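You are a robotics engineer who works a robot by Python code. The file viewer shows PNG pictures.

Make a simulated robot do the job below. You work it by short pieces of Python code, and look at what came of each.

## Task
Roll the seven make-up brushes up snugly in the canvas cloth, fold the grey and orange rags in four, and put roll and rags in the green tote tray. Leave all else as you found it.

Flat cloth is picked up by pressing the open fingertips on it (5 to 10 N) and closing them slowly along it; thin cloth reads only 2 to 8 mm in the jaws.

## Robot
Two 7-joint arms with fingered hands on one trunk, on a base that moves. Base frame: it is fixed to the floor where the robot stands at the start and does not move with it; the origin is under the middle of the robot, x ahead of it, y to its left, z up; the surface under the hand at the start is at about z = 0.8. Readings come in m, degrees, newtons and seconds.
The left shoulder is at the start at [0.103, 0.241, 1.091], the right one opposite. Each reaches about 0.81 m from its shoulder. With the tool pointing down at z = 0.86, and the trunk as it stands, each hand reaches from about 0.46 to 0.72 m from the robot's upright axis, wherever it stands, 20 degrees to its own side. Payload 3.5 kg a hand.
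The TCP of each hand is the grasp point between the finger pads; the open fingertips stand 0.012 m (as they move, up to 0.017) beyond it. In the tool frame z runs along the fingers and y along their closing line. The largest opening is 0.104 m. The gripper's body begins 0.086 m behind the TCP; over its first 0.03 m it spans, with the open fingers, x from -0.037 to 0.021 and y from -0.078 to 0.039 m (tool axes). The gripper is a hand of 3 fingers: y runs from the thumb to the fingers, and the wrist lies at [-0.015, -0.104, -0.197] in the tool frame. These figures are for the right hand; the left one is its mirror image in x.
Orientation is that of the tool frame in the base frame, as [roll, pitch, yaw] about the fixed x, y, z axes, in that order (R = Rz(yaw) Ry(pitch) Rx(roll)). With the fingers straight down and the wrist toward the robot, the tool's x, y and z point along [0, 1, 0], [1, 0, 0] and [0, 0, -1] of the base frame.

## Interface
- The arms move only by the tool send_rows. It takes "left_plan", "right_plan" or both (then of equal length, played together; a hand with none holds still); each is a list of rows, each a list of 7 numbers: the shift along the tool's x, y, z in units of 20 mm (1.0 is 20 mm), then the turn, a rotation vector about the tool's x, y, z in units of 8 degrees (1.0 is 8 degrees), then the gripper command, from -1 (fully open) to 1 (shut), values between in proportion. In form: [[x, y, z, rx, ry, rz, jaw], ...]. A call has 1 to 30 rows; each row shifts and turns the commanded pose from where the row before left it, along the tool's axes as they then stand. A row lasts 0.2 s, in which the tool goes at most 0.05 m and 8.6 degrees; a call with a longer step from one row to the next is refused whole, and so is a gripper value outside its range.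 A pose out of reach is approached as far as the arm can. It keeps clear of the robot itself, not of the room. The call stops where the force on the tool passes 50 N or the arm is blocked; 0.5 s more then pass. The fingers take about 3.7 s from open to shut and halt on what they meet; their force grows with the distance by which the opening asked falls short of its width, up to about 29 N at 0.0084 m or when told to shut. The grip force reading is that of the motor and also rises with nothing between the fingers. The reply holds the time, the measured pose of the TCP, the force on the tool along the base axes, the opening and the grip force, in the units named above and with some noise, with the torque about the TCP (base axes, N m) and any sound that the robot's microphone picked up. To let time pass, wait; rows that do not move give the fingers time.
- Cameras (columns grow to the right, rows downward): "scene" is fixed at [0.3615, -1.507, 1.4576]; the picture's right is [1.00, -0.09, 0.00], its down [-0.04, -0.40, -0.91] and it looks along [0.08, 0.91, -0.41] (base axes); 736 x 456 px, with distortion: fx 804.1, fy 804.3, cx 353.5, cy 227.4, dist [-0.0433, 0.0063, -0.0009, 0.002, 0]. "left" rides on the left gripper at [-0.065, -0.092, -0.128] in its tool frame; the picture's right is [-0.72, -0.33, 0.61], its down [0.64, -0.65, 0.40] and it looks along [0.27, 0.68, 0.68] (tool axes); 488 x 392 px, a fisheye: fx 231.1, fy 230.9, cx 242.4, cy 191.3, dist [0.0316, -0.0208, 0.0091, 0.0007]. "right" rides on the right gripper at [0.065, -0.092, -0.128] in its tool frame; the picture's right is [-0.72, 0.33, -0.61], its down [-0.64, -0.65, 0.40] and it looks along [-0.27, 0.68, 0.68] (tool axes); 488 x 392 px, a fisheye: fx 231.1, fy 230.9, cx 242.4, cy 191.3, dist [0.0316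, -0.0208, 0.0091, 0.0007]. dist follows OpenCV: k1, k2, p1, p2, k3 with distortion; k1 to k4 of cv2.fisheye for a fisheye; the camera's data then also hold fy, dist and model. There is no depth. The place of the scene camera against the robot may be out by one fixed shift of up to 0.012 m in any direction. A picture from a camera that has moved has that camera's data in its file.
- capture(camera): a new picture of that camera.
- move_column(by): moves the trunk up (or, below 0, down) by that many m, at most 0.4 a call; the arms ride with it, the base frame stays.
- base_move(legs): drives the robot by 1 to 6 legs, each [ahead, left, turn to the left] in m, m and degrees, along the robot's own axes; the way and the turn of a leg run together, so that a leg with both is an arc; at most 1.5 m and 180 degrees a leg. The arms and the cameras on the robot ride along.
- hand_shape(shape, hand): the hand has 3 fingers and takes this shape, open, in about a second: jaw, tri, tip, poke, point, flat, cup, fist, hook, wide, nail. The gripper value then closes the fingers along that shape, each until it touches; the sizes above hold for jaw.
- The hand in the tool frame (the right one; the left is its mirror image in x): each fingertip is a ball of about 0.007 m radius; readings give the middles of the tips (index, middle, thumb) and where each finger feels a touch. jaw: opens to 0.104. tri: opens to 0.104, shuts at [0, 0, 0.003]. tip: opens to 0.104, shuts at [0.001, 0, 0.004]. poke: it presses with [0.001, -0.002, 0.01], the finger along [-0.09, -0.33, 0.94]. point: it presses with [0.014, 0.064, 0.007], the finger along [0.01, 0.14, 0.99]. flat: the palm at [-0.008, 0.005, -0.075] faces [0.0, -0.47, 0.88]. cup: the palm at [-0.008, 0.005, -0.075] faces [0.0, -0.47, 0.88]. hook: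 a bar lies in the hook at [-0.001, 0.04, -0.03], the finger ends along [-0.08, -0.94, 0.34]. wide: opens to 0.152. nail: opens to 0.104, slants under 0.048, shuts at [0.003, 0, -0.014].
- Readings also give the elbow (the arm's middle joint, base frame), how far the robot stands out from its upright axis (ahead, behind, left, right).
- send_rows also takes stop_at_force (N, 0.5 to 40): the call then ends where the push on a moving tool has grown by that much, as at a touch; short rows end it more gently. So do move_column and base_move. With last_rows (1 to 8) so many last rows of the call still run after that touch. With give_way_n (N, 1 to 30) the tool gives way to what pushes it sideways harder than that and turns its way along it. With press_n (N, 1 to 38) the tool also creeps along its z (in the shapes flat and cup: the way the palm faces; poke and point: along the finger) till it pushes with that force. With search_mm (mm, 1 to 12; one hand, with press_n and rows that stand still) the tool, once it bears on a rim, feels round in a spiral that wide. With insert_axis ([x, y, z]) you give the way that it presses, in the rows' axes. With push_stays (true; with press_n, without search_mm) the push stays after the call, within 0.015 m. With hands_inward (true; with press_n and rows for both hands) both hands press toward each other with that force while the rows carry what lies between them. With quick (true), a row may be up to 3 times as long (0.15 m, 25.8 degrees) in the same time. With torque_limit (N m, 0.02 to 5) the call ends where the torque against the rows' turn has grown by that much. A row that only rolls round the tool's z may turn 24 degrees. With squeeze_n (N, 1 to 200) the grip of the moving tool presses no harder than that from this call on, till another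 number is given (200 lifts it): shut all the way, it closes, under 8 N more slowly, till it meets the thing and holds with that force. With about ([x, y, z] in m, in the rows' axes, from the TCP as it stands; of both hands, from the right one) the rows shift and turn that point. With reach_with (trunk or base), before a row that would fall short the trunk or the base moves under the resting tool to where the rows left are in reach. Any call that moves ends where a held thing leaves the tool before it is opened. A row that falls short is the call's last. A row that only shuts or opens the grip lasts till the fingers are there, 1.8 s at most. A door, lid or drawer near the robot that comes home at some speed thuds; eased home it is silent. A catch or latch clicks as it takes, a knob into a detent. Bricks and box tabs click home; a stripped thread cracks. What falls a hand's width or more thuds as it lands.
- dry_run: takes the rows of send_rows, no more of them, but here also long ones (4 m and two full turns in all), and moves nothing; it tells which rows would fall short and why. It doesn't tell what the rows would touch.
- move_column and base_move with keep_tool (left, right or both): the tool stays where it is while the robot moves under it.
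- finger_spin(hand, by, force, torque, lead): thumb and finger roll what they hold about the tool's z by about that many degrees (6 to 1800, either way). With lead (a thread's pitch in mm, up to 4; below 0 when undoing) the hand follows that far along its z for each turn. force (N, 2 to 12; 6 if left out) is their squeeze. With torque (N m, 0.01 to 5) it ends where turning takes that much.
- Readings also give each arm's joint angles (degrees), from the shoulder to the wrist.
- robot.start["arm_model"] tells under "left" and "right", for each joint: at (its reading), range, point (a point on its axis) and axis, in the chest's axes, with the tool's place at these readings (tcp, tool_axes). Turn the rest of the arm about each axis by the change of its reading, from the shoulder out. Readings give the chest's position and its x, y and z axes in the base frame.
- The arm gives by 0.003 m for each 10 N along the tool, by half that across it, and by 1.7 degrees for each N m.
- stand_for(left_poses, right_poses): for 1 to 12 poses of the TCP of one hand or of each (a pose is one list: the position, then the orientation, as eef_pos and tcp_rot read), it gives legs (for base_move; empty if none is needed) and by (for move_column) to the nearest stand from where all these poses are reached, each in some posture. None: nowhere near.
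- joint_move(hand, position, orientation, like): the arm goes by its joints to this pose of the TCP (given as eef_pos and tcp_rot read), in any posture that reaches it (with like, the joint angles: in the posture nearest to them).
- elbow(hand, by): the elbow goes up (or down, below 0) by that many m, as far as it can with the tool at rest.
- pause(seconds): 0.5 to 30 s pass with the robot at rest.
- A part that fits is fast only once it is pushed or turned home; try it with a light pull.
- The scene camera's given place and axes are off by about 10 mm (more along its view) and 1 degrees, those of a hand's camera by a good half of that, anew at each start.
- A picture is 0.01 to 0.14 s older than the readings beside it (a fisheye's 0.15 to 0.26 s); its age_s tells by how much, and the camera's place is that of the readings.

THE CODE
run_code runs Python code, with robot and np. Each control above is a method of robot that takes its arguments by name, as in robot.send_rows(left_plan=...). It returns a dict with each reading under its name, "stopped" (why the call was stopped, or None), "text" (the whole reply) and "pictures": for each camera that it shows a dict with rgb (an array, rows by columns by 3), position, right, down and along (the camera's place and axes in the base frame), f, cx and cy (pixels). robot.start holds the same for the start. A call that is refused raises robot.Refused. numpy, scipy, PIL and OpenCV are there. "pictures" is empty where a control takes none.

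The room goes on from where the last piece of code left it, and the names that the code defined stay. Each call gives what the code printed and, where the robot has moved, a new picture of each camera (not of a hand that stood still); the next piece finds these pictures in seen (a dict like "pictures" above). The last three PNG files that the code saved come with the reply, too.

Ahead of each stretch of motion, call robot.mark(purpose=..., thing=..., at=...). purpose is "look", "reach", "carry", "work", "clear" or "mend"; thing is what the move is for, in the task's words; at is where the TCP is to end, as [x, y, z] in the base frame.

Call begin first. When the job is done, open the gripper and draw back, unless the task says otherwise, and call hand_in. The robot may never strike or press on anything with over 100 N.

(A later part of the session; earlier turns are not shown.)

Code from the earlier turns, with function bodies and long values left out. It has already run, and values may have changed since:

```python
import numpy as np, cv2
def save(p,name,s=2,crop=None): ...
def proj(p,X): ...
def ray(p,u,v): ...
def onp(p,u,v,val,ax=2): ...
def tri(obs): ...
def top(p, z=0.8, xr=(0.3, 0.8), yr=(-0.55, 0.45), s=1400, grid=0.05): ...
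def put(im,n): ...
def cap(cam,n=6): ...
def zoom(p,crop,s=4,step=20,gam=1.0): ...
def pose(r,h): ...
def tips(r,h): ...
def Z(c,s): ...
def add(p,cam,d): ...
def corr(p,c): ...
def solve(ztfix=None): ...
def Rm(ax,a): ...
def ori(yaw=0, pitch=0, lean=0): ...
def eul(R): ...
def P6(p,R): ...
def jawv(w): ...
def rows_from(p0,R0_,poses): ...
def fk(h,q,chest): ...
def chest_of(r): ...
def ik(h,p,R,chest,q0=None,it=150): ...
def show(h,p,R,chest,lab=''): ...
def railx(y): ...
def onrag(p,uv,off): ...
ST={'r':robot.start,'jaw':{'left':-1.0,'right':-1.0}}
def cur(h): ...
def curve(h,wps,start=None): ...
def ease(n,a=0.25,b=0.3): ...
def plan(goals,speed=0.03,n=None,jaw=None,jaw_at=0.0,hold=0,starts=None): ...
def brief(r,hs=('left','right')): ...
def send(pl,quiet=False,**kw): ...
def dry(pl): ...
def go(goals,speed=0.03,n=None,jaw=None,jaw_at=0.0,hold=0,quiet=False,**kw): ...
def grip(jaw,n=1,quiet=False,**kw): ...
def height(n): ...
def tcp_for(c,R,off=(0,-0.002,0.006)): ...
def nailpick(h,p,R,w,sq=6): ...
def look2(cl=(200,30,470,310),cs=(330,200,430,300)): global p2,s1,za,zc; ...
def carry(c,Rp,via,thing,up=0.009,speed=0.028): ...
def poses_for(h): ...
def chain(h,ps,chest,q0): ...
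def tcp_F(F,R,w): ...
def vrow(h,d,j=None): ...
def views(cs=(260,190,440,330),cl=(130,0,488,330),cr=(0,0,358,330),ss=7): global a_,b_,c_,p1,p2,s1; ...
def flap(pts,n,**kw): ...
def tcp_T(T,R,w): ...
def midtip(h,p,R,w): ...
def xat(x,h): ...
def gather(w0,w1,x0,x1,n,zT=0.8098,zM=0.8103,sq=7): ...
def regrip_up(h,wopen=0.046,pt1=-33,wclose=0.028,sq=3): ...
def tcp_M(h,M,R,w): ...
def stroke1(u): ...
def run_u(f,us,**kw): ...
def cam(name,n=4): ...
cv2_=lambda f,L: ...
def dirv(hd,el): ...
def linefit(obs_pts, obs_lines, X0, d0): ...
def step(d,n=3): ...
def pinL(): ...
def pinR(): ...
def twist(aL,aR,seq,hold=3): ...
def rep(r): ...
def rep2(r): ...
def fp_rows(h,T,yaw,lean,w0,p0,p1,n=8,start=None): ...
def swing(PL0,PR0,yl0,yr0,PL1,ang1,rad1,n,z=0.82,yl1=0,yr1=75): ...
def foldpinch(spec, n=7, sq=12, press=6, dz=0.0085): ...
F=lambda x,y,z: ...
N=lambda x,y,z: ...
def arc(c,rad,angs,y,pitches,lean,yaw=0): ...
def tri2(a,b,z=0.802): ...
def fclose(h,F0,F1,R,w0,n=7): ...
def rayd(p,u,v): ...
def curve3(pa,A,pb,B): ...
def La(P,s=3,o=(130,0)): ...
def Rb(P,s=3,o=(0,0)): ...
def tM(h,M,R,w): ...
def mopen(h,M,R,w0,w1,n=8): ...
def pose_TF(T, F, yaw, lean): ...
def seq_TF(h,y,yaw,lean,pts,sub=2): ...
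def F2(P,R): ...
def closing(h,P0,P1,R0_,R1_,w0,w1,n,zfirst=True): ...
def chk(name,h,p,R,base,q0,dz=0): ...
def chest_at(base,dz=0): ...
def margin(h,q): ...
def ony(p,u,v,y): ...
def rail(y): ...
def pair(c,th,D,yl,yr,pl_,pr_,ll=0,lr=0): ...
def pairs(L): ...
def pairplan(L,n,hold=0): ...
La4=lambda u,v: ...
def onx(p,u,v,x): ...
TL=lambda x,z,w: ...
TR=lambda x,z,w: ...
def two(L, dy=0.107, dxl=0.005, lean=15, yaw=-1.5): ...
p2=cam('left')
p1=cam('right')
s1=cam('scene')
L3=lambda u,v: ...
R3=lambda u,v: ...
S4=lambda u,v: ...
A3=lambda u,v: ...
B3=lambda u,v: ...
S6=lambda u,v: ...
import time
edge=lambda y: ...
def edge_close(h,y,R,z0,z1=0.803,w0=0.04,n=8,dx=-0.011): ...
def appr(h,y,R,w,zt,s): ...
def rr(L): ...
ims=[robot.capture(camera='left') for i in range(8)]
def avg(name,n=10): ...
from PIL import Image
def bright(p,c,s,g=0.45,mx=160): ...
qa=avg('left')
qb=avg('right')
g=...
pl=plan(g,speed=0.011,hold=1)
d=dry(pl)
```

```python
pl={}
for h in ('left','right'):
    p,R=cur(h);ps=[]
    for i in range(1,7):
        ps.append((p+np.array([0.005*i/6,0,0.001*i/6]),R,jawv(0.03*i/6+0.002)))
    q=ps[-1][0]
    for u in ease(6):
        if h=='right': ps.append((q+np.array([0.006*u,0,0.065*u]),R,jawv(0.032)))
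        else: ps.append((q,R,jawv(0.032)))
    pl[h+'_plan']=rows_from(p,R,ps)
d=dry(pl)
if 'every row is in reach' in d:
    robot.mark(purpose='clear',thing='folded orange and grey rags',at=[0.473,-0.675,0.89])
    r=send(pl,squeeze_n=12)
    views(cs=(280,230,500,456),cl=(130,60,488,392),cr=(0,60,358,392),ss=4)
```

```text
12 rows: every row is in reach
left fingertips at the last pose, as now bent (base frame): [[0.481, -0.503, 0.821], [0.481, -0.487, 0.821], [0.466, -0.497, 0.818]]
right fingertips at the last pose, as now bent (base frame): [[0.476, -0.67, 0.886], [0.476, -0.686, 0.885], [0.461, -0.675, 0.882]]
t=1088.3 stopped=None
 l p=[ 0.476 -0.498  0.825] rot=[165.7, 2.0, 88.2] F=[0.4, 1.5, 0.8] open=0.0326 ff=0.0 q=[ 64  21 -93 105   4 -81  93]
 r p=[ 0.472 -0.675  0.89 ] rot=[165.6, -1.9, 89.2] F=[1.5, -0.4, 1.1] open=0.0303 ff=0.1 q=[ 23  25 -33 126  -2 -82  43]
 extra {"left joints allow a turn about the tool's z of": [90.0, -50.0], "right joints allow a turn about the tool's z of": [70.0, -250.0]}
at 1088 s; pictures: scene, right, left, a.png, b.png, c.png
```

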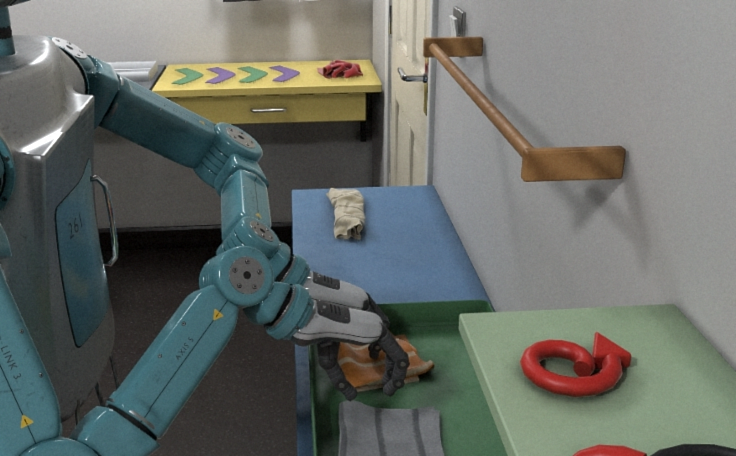

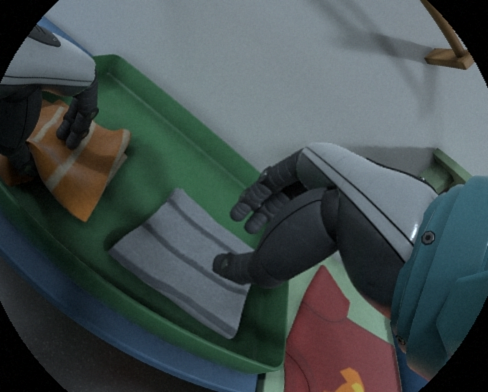

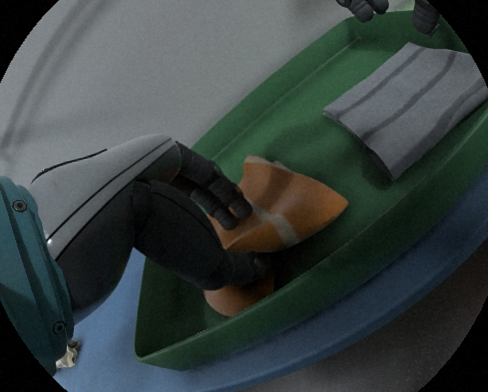

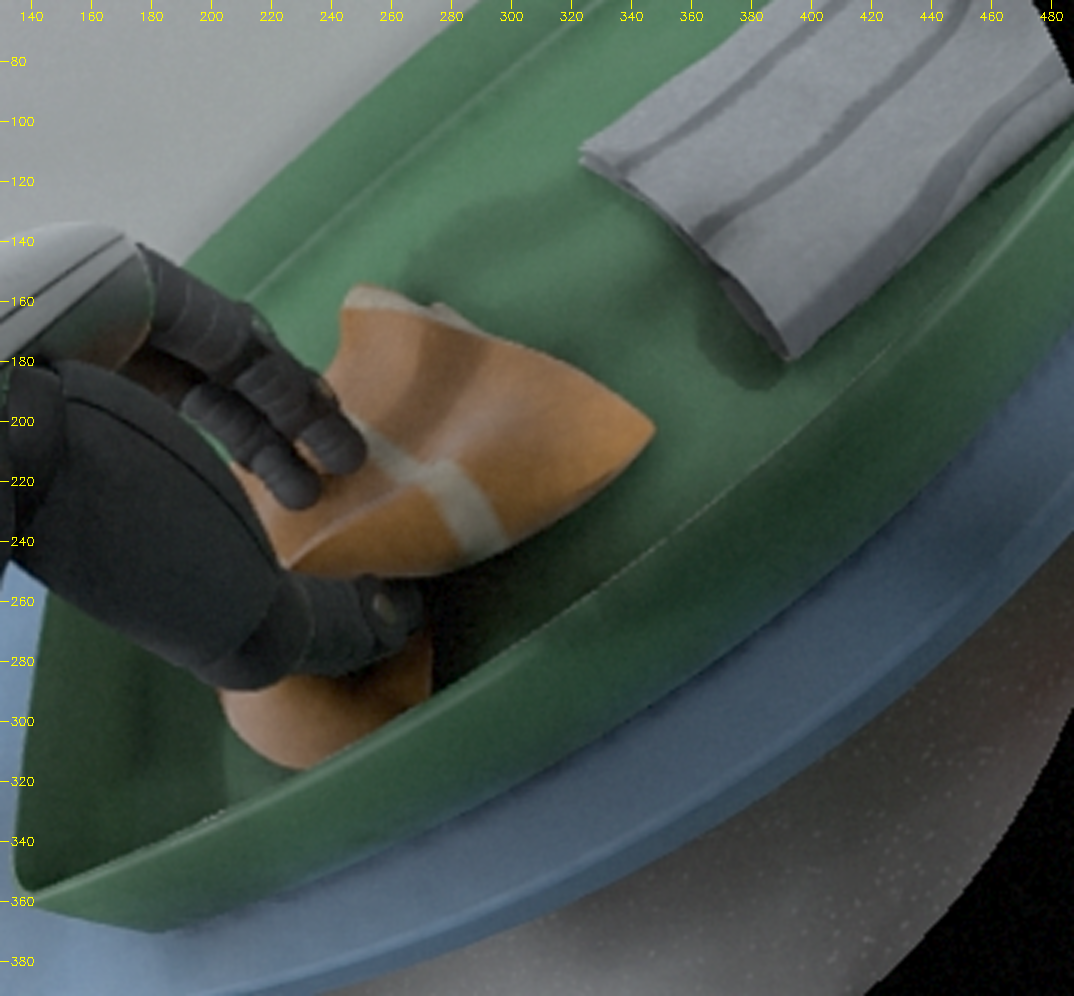

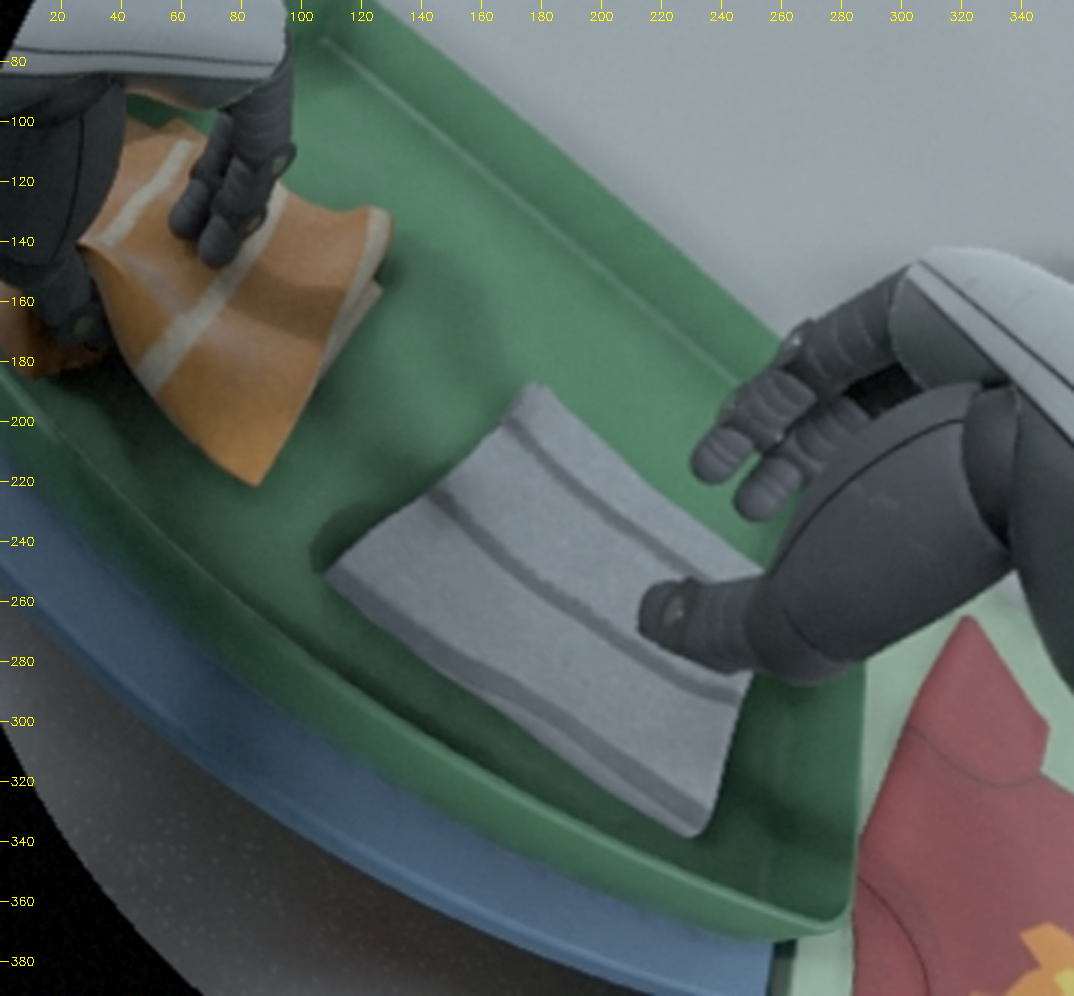

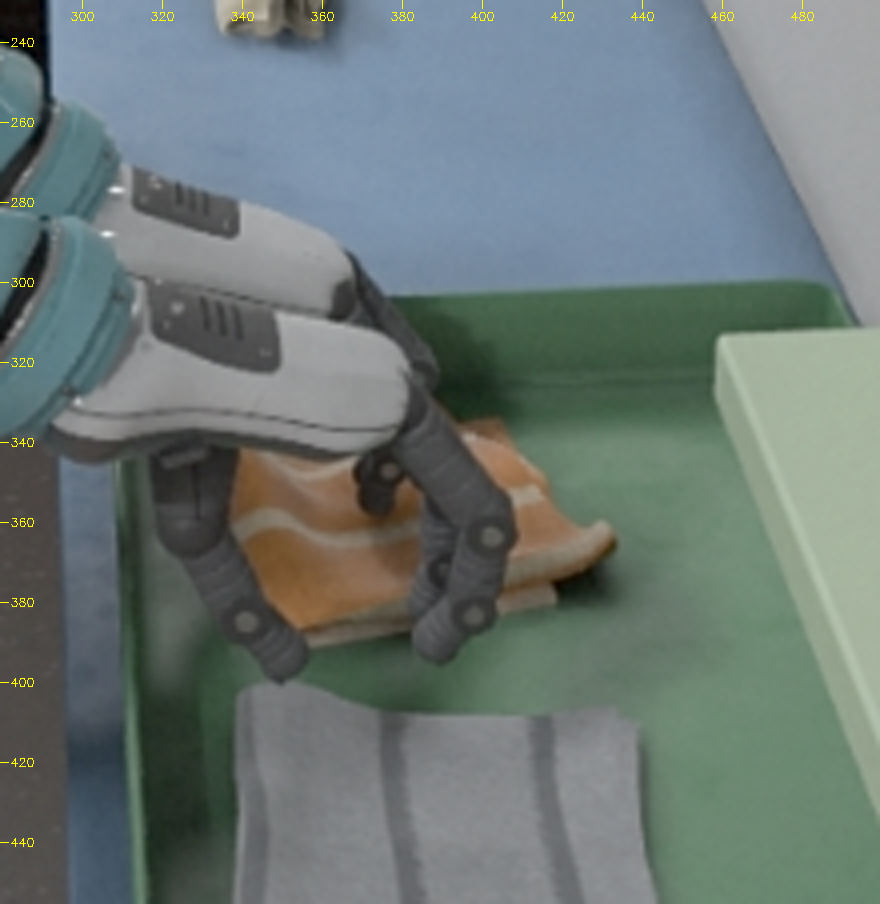

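```python
qa=avg('left');qb=avg('right');qs=avg('scene')
bright(qa,(180,140,360,330),6,g=0.55).save('a.png');bright(qb,(0,85,140,235),7,g=0.55).save('b.png');bright(qs,(310,310,450,400),8,g=0.8,mx=230).save('c.png')
print([np.round(onp(p2,u,v,0.806),3) for u,v in [(203,290),(212,308),(228,315),(273,292),(273,272),(347,202),(275,161)]])
print([np.round(onp(p2,u,v,0.825),3) for u,v in [(203,290),(212,308),(228,315)]])
print([np.round(onp(p1,u,v,0.806),3) for u,v in [(12,186),(25,182),(35,179),(85,221),(126,155),(60,99),(45,99)]])
print(tips(ST['r'],'left'))
print('grey',[np.round(onp(p1,u,v,0.81),3) for u,v in [(108,250),(178,187),(232,339),(255,250)]])
```

```text
[array([ 0.475, -0.432,  0.806]), array([ 0.452, -0.44 ,  0.806]), array([ 0.438, -0.455,  0.806]), array([ 0.435, -0.495,  0.806]), array([ 0.449, -0.5  ,  0.806]), array([ 0.459, -0.569,  0.806]), array([ 0.563, -0.547,  0.806])]
[array([ 0.456, -0.451,  0.825]), array([ 0.437, -0.457,  0.825]), array([ 0.425, -0.47 ,  0.825])]
[array([ 0.432, -0.492,  0.806]), array([ 0.445, -0.498,  0.806]), array([ 0.455, -0.502,  0.806]), array([ 0.458, -0.567,  0.806]), array([ 0.566, -0.545,  0.806]), array([ 0.564, -0.419,  0.806]), array([ 0.545, -0.408,  0.806])]
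[[ 0.499 -0.505  0.827]
 [ 0.499 -0.488  0.826]
 [ 0.455 -0.498  0.816]]
grey [array([ 0.446, -0.6  ,  0.81 ]), array([ 0.575, -0.622,  0.81 ]), array([ 0.43 , -0.745,  0.81 ]), array([ 0.565, -0.758,  0.81 ])]
at 1088 s; pictures: a.png, b.png, c.png
```

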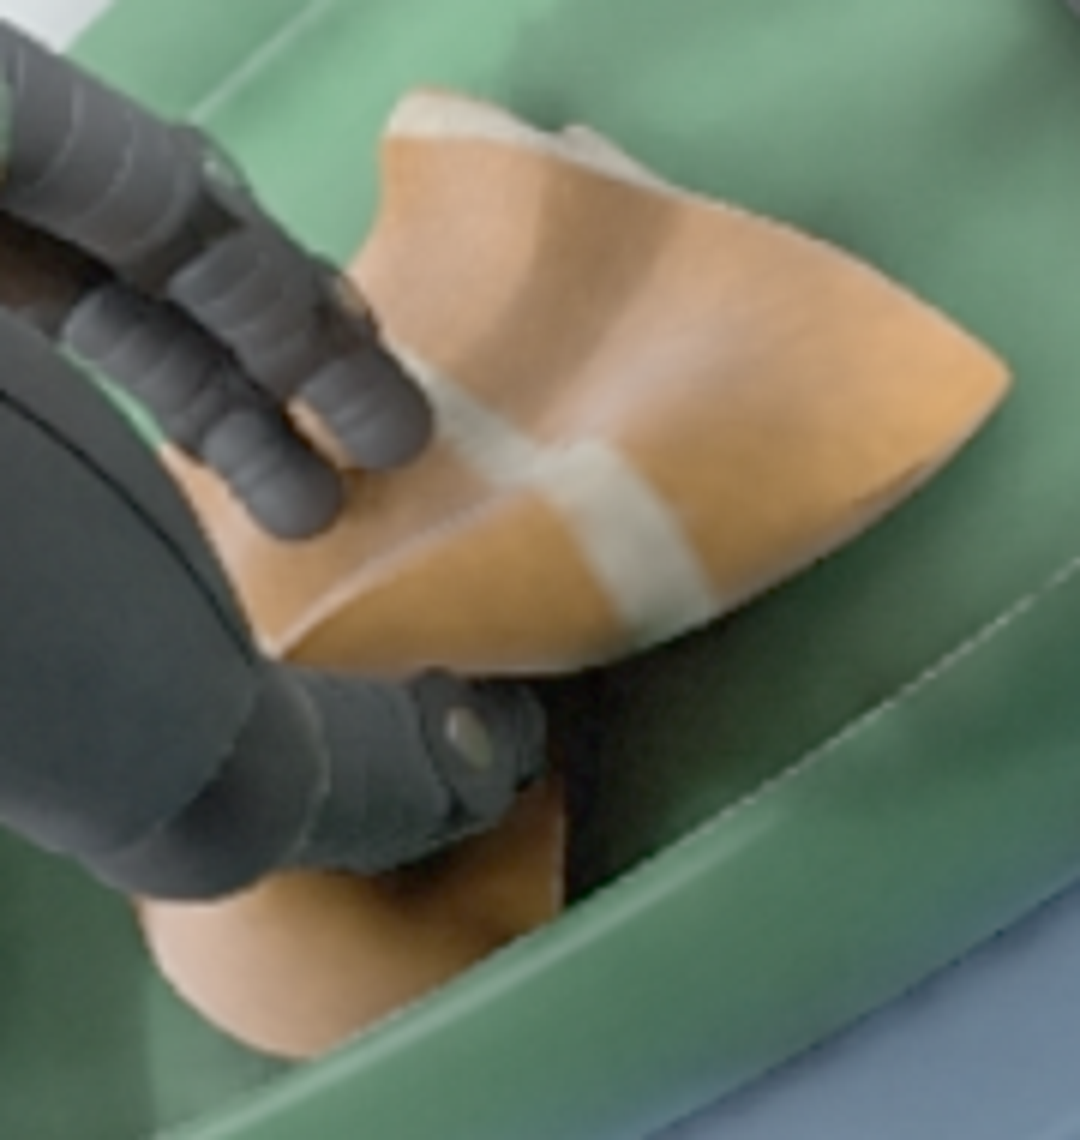

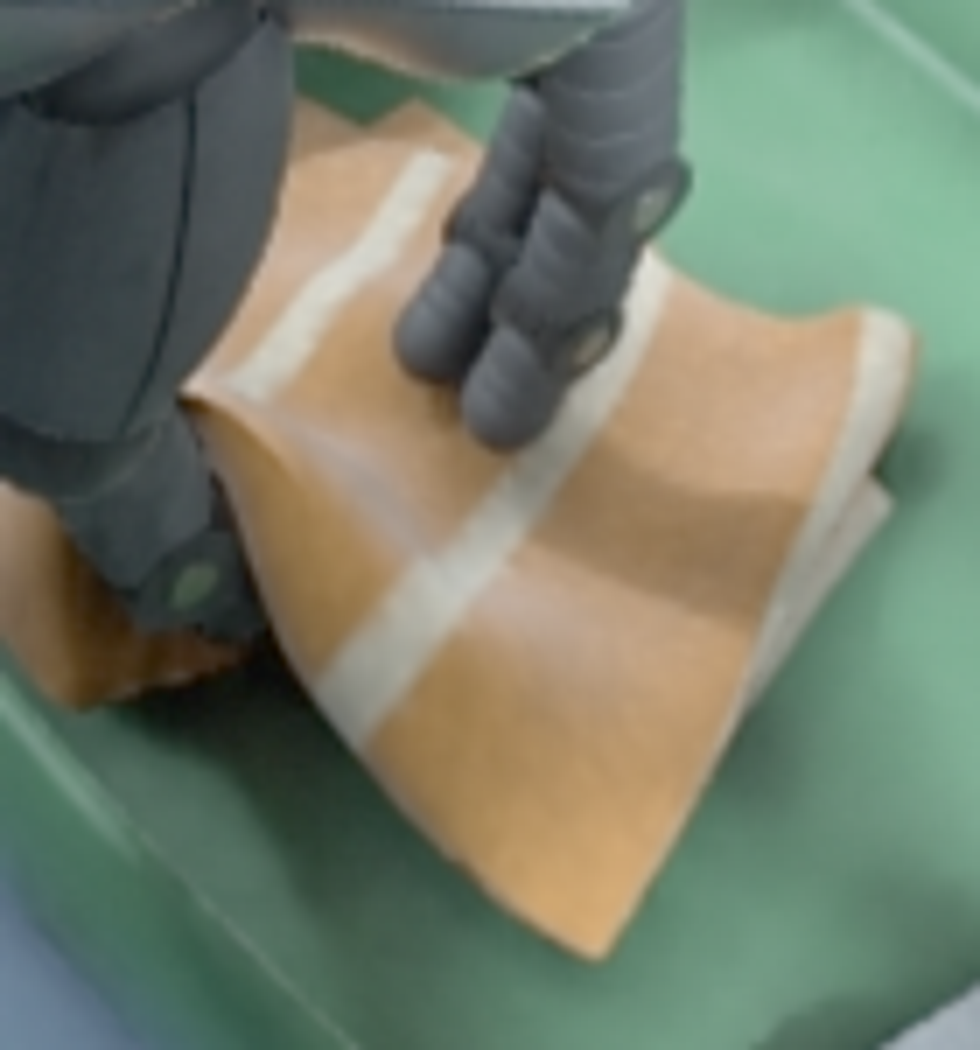

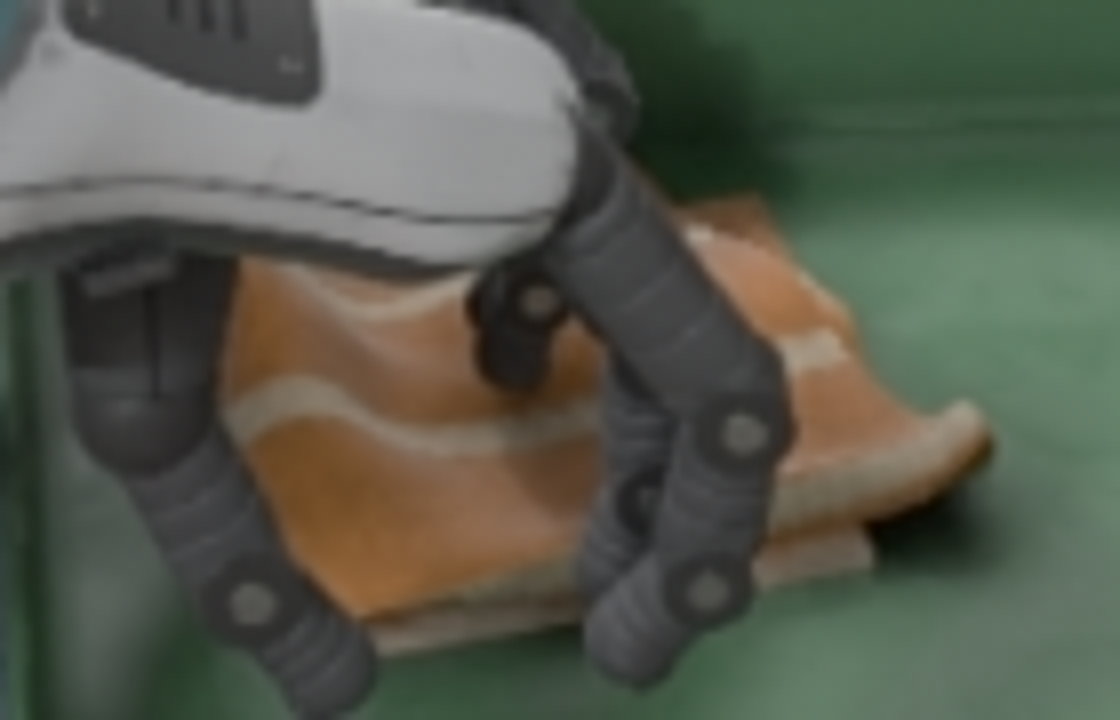

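```python
p,R=cur('left')
ps=closing('left',p,(0.465,-0.496,0.828),R,R,0.032,0.0,6,zfirst=False)
ps[-1]=(ps[-1][0],R,1.0);ps+=[ps[-1]]*2
pl={'left_plan':rows_from(p,R,ps)}
robot.mark(purpose='mend',thing='orange rag',at=[0.54,-0.495,0.823])
r=send(pl,squeeze_n=11)
if not r['stopped']:
    pl=plan({'left':[(np.array([0.482,-0.494,0.89]),ori(-1.3,-6,2)),(np.array([0.485,-0.492,0.955]),ori(-1.3,8,2))]},speed=0.02,hold=2)
    d=dry(pl)
    if 'every row is in reach' in d: r=send(pl,squeeze_n=11)
views(cs=(280,200,500,456),cl=(130,60,488,392),cr=(0,0,358,330),ss=4)
```

```text
t=1090.3 stopped=None
 l p=[ 0.465 -0.496  0.828] rot=[165.7, 2.0, 88.2] F=[0.2, 1.1, 0.7] open=0.0000 ff=10.9 q=[ 63  22 -93 108   3 -83  93]
 extra {'left_mean force': [0.15, 1.07, 0.56], 'right_mean force': [1.33, -0.38, 1.0], "left joints allow a turn about the tool's z of": [90.0, -50.0]}
11 rows: every row is in reach
left fingertips at the last pose, as now bent (base frame): [[0.489, -0.498, 0.95], [0.489, -0.481, 0.949], [0.474, -0.492, 0.952]]
t=1092.8 stopped=None
 l p=[ 0.485 -0.493  0.955] rot=[-172.1, 1.7, 89.1] F=[0.0, -0.2, -1.0] open=0.0000 ff=11.0 q=[ 80  19 -75 102  47 -93  74]
 extra {'left_mean force': [-0.18, 0.06, -1.02], 'right_mean force': [1.46, -0.3, 0.94], "left joints allow a turn about the tool's z of": [140.0, -110.0]}
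at 1094 s; pictures: scene, left, a.png, b.png, c.png
```

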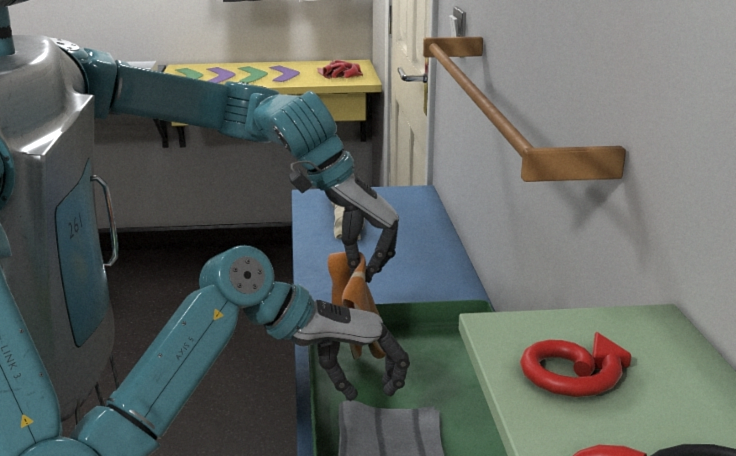

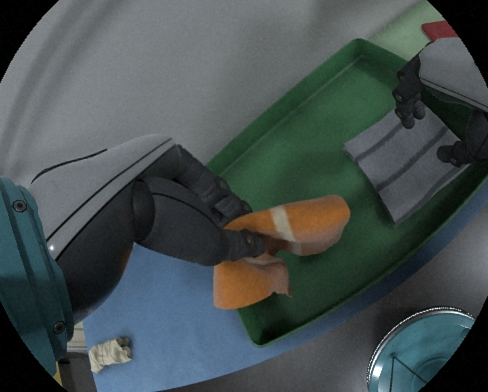

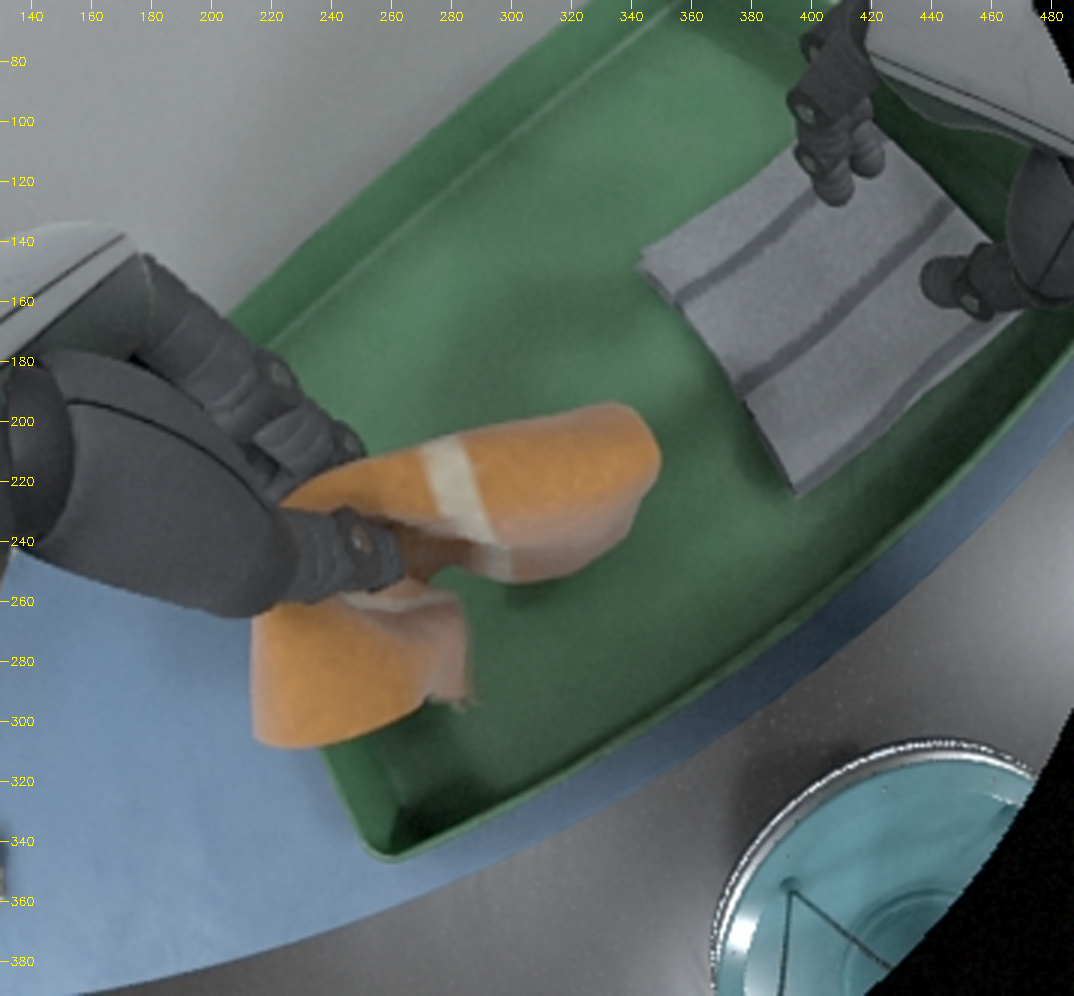

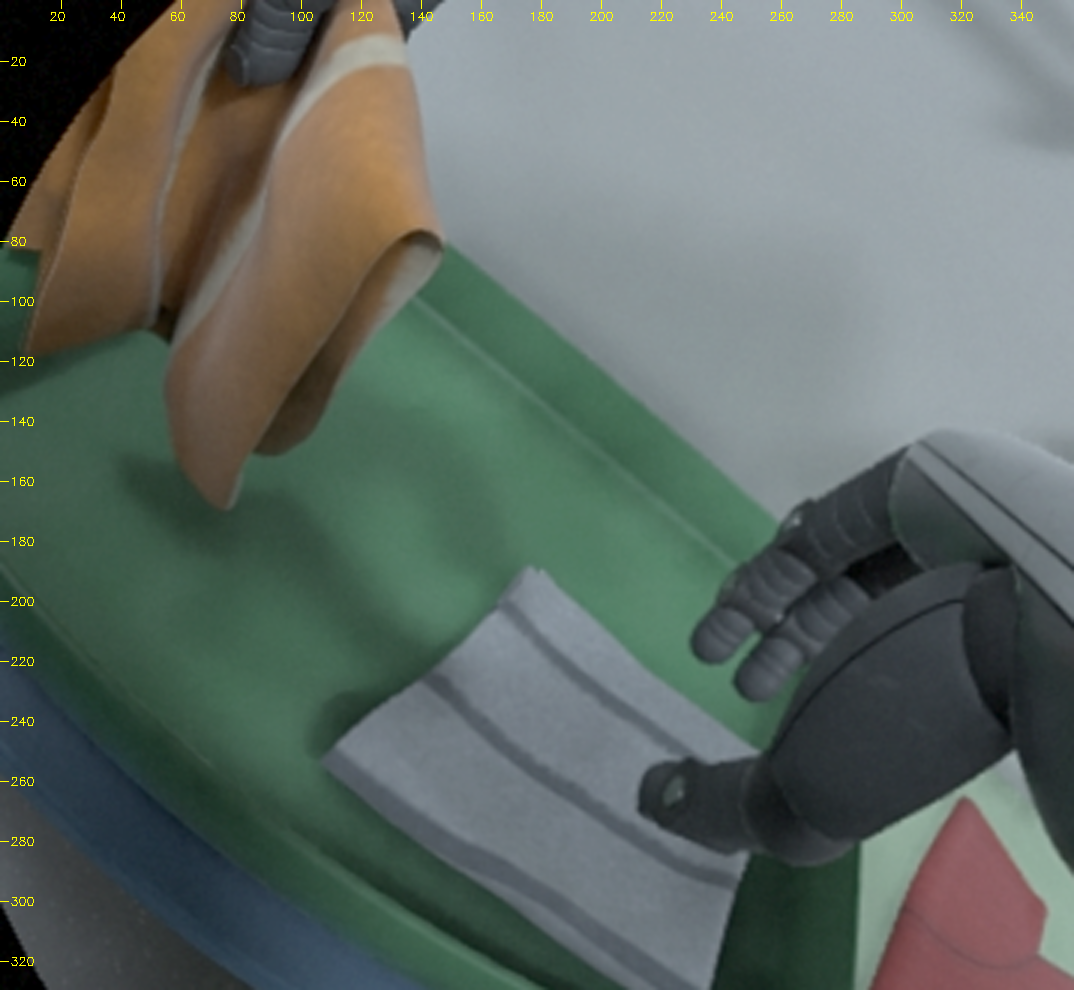

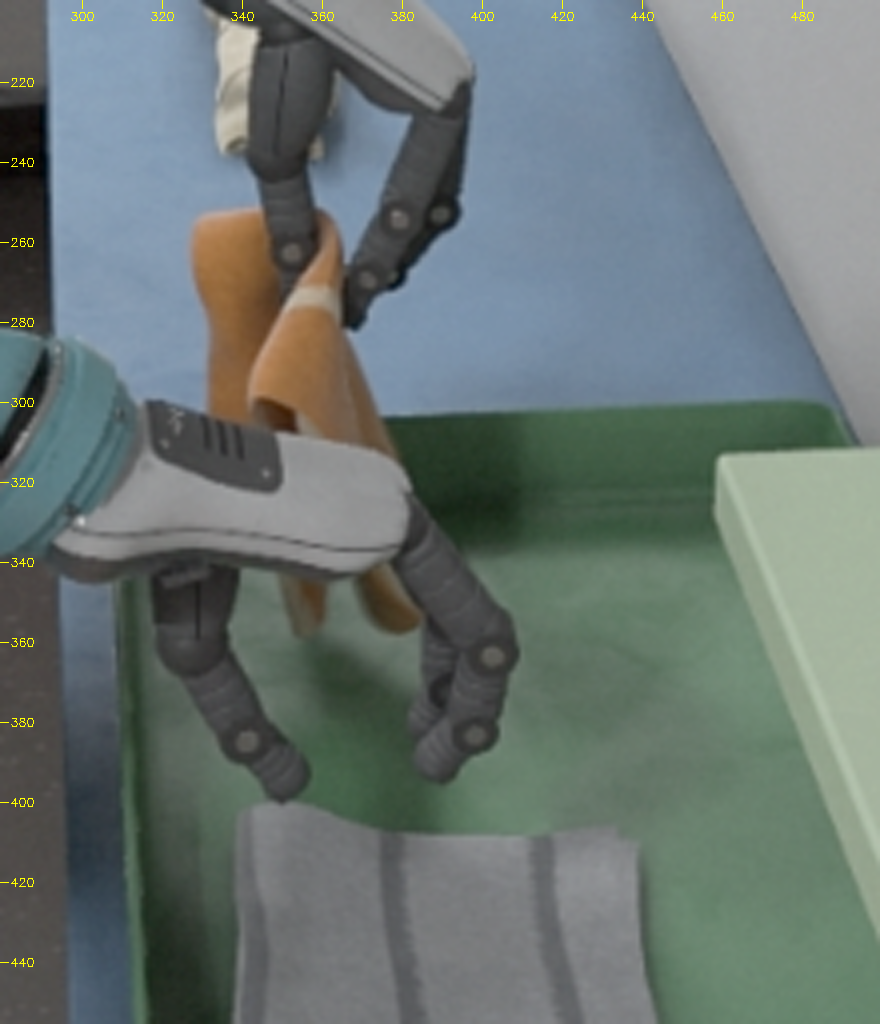

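```python
for n_,obs in [('back R',[(p1,75,169),(s1,355,358)]),('back R',[(p1,75,169),(p2,335,236)]),('front R',[(p1,92,150),(s1,379,357)]),('back L',[(p2,285,295),(p1,8,118)]),('crease R',[(p1,143,79),(s1,343,300)]),('crease L',[(p2,217,306),(s1,328,255)]),('ridge',[(p2,277,249),(p1,50,110)])]:
    print(n_,tri(obs))
print(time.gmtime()[3:5])
```

```text
back R (array([ 0.467, -0.538,  0.843]), [array([-0.3,  0.8]), array([ 0.3, -0.4])])
back R (array([ 0.474, -0.536,  0.837]), [array([2.2, 0.3]), array([-0.5,  1.8])])
front R (array([ 0.503, -0.529,  0.837]), [array([-0.3,  1. ]), array([ 0.3, -0.6])])
back L (array([ 0.451, -0.457,  0.849]), [array([ 0.2, -0.6]), array([-0.7, -0.2])])
crease R (array([ 0.448, -0.567,  0.953]), [array([-0.4,  1.5]), array([ 0.1, -0.6])])
crease L (array([ 0.443, -0.458,  0.969]), [array([5.6, 6.7]), array([ 3.7, -1.6])])
ridge (array([ 0.499, -0.472,  0.848]), [array([-0.7,  3.7]), array([4.2, 0.6])])
(1, 9)
at 1094 s; pictures: none, as the robot has not moved
```

```python
g={'left':[(np.array([0.464,-0.492,0.932]),ori(-1.3,8,2)),(np.array([0.475,-0.492,0.919]),ori(-1.3,9,2)),(np.array([0.525,-0.492,0.912]),ori(-1.3,12,2)),(np.array([0.562,-0.492,0.88]),ori(-1.3,16,2))]}
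pl=plan(g,speed=0.013,hold=1)
d=dry(pl)
if 'every row is in reach' in d:
    r=send(pl,squeeze_n=11)
    views(cs=(280,200,500,456),cl=(130,60,488,392),cr=(0,0,358,330),ss=4)
```

```text
16 rows: every row is in reach
left fingertips at the last pose, as now bent (base frame): [[0.565, -0.498, 0.874], [0.567, -0.481, 0.873], [0.552, -0.491, 0.878]]
t=1097.9 stopped=None
 l p=[ 0.562 -0.492  0.88 ] rot=[-164.2, 1.8, 89.3] F=[0.1, -0.3, -1.0] open=0.0000 ff=11.1 q=[ 77   9 -75  67  51 -78  56]
 extra {"left joints allow a turn about the tool's z of": [70.0, -50.0]}
at 1098 s; pictures: scene, left, a.png, b.png, c.png
```

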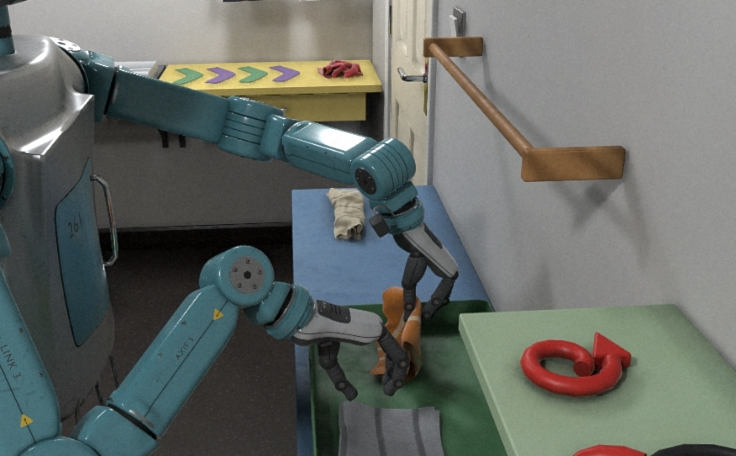

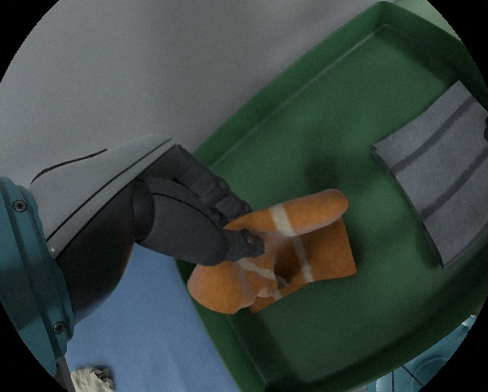

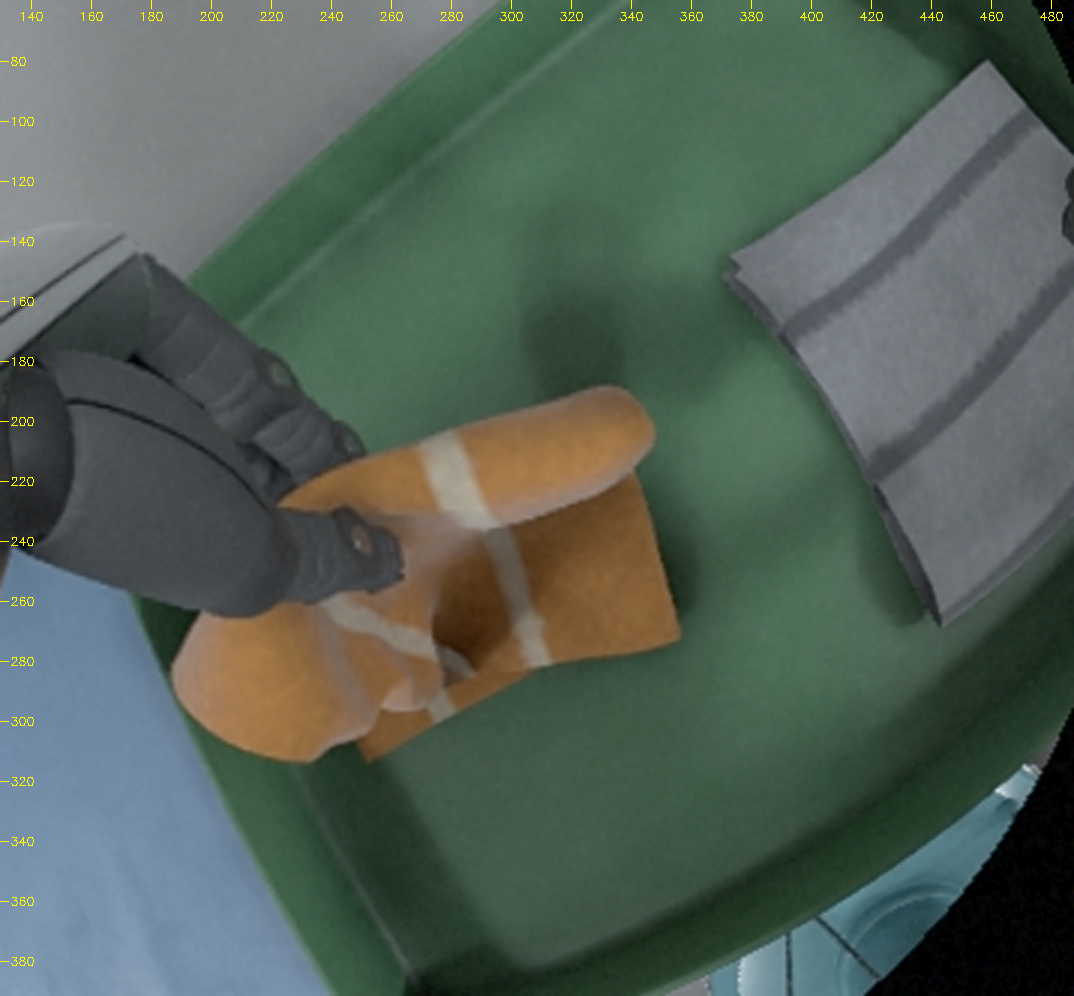

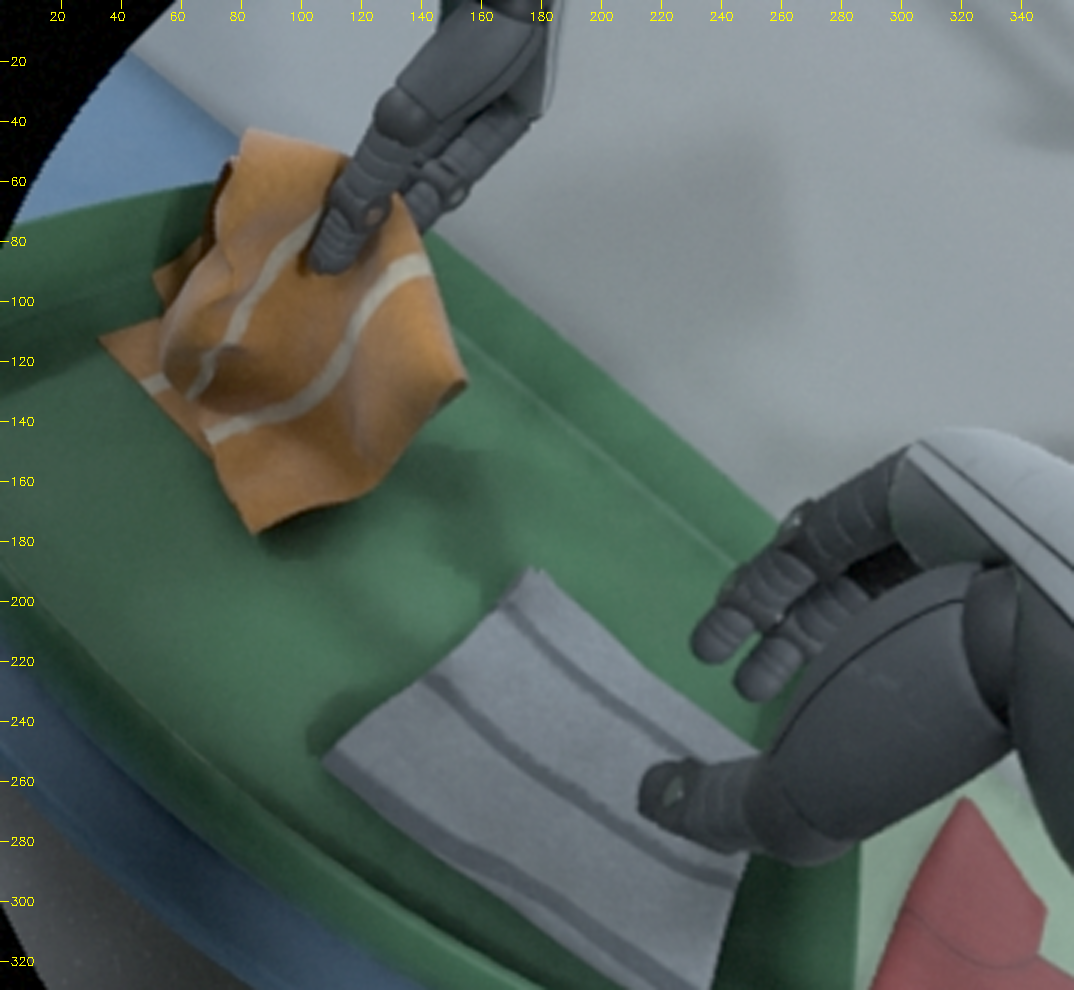

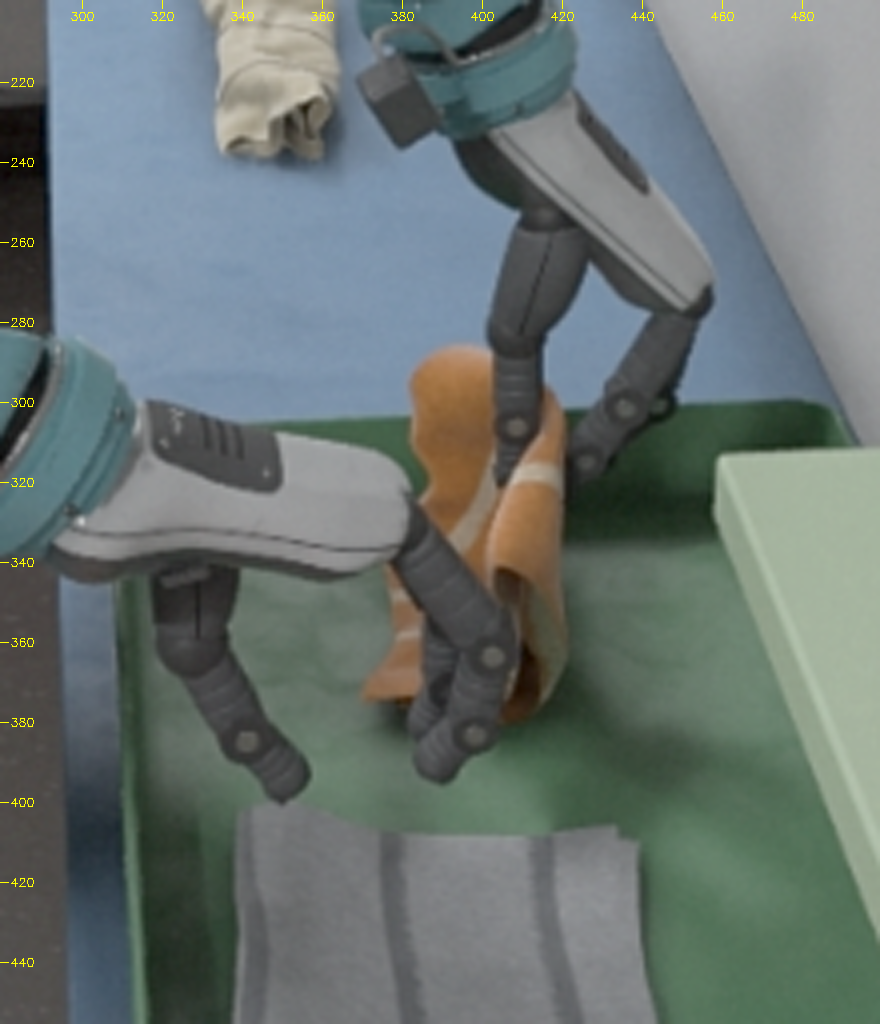

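```python
for n_,obs in [('top R',[(p2,356,272),(p1,84,177)]),('2nd L',[(p2,252,313),(p1,33,113)]),('crease R',[(p2,347,203),(p1,154,127)]),('top stripe end',[(p2,287,284),(p1,62,132)]),('stripe R end',[(p2,309,282),(p1,69,145)])]:
    print(n_,tri(obs))
print(onp(p1,51,90,0.806),onp(p1,51,90,0.82))
put(zoom(p1,(20,35,170,185),7,gam=0.6),'a.png');put(zoom(p2,(180,180,370,330),6,gam=0.6),'b.png')
```

```text
top R (array([ 0.493, -0.536,  0.811]), [array([ 0.1, -0.1]), array([-0.1, -0.1])])
2nd L (array([ 0.515, -0.423,  0.805]), [array([0. , 0.1]), array([ 0., -0.])])
crease R (array([ 0.536, -0.563,  0.881]), [array([ 1.5, -2.4]), array([-1.6, -0.7])])
top stripe end (array([ 0.521, -0.474,  0.809]), [array([-0.5,  0.8]), array([0.6, 0.4])])
stripe R end (array([ 0.511, -0.495,  0.812]), [array([ 0.1, -0. ]), array([-0. , -0.1])])
[ 0.565 -0.396  0.806] [ 0.549 -0.411  0.82 ]
at 1098 s; pictures: a.png, b.png
```

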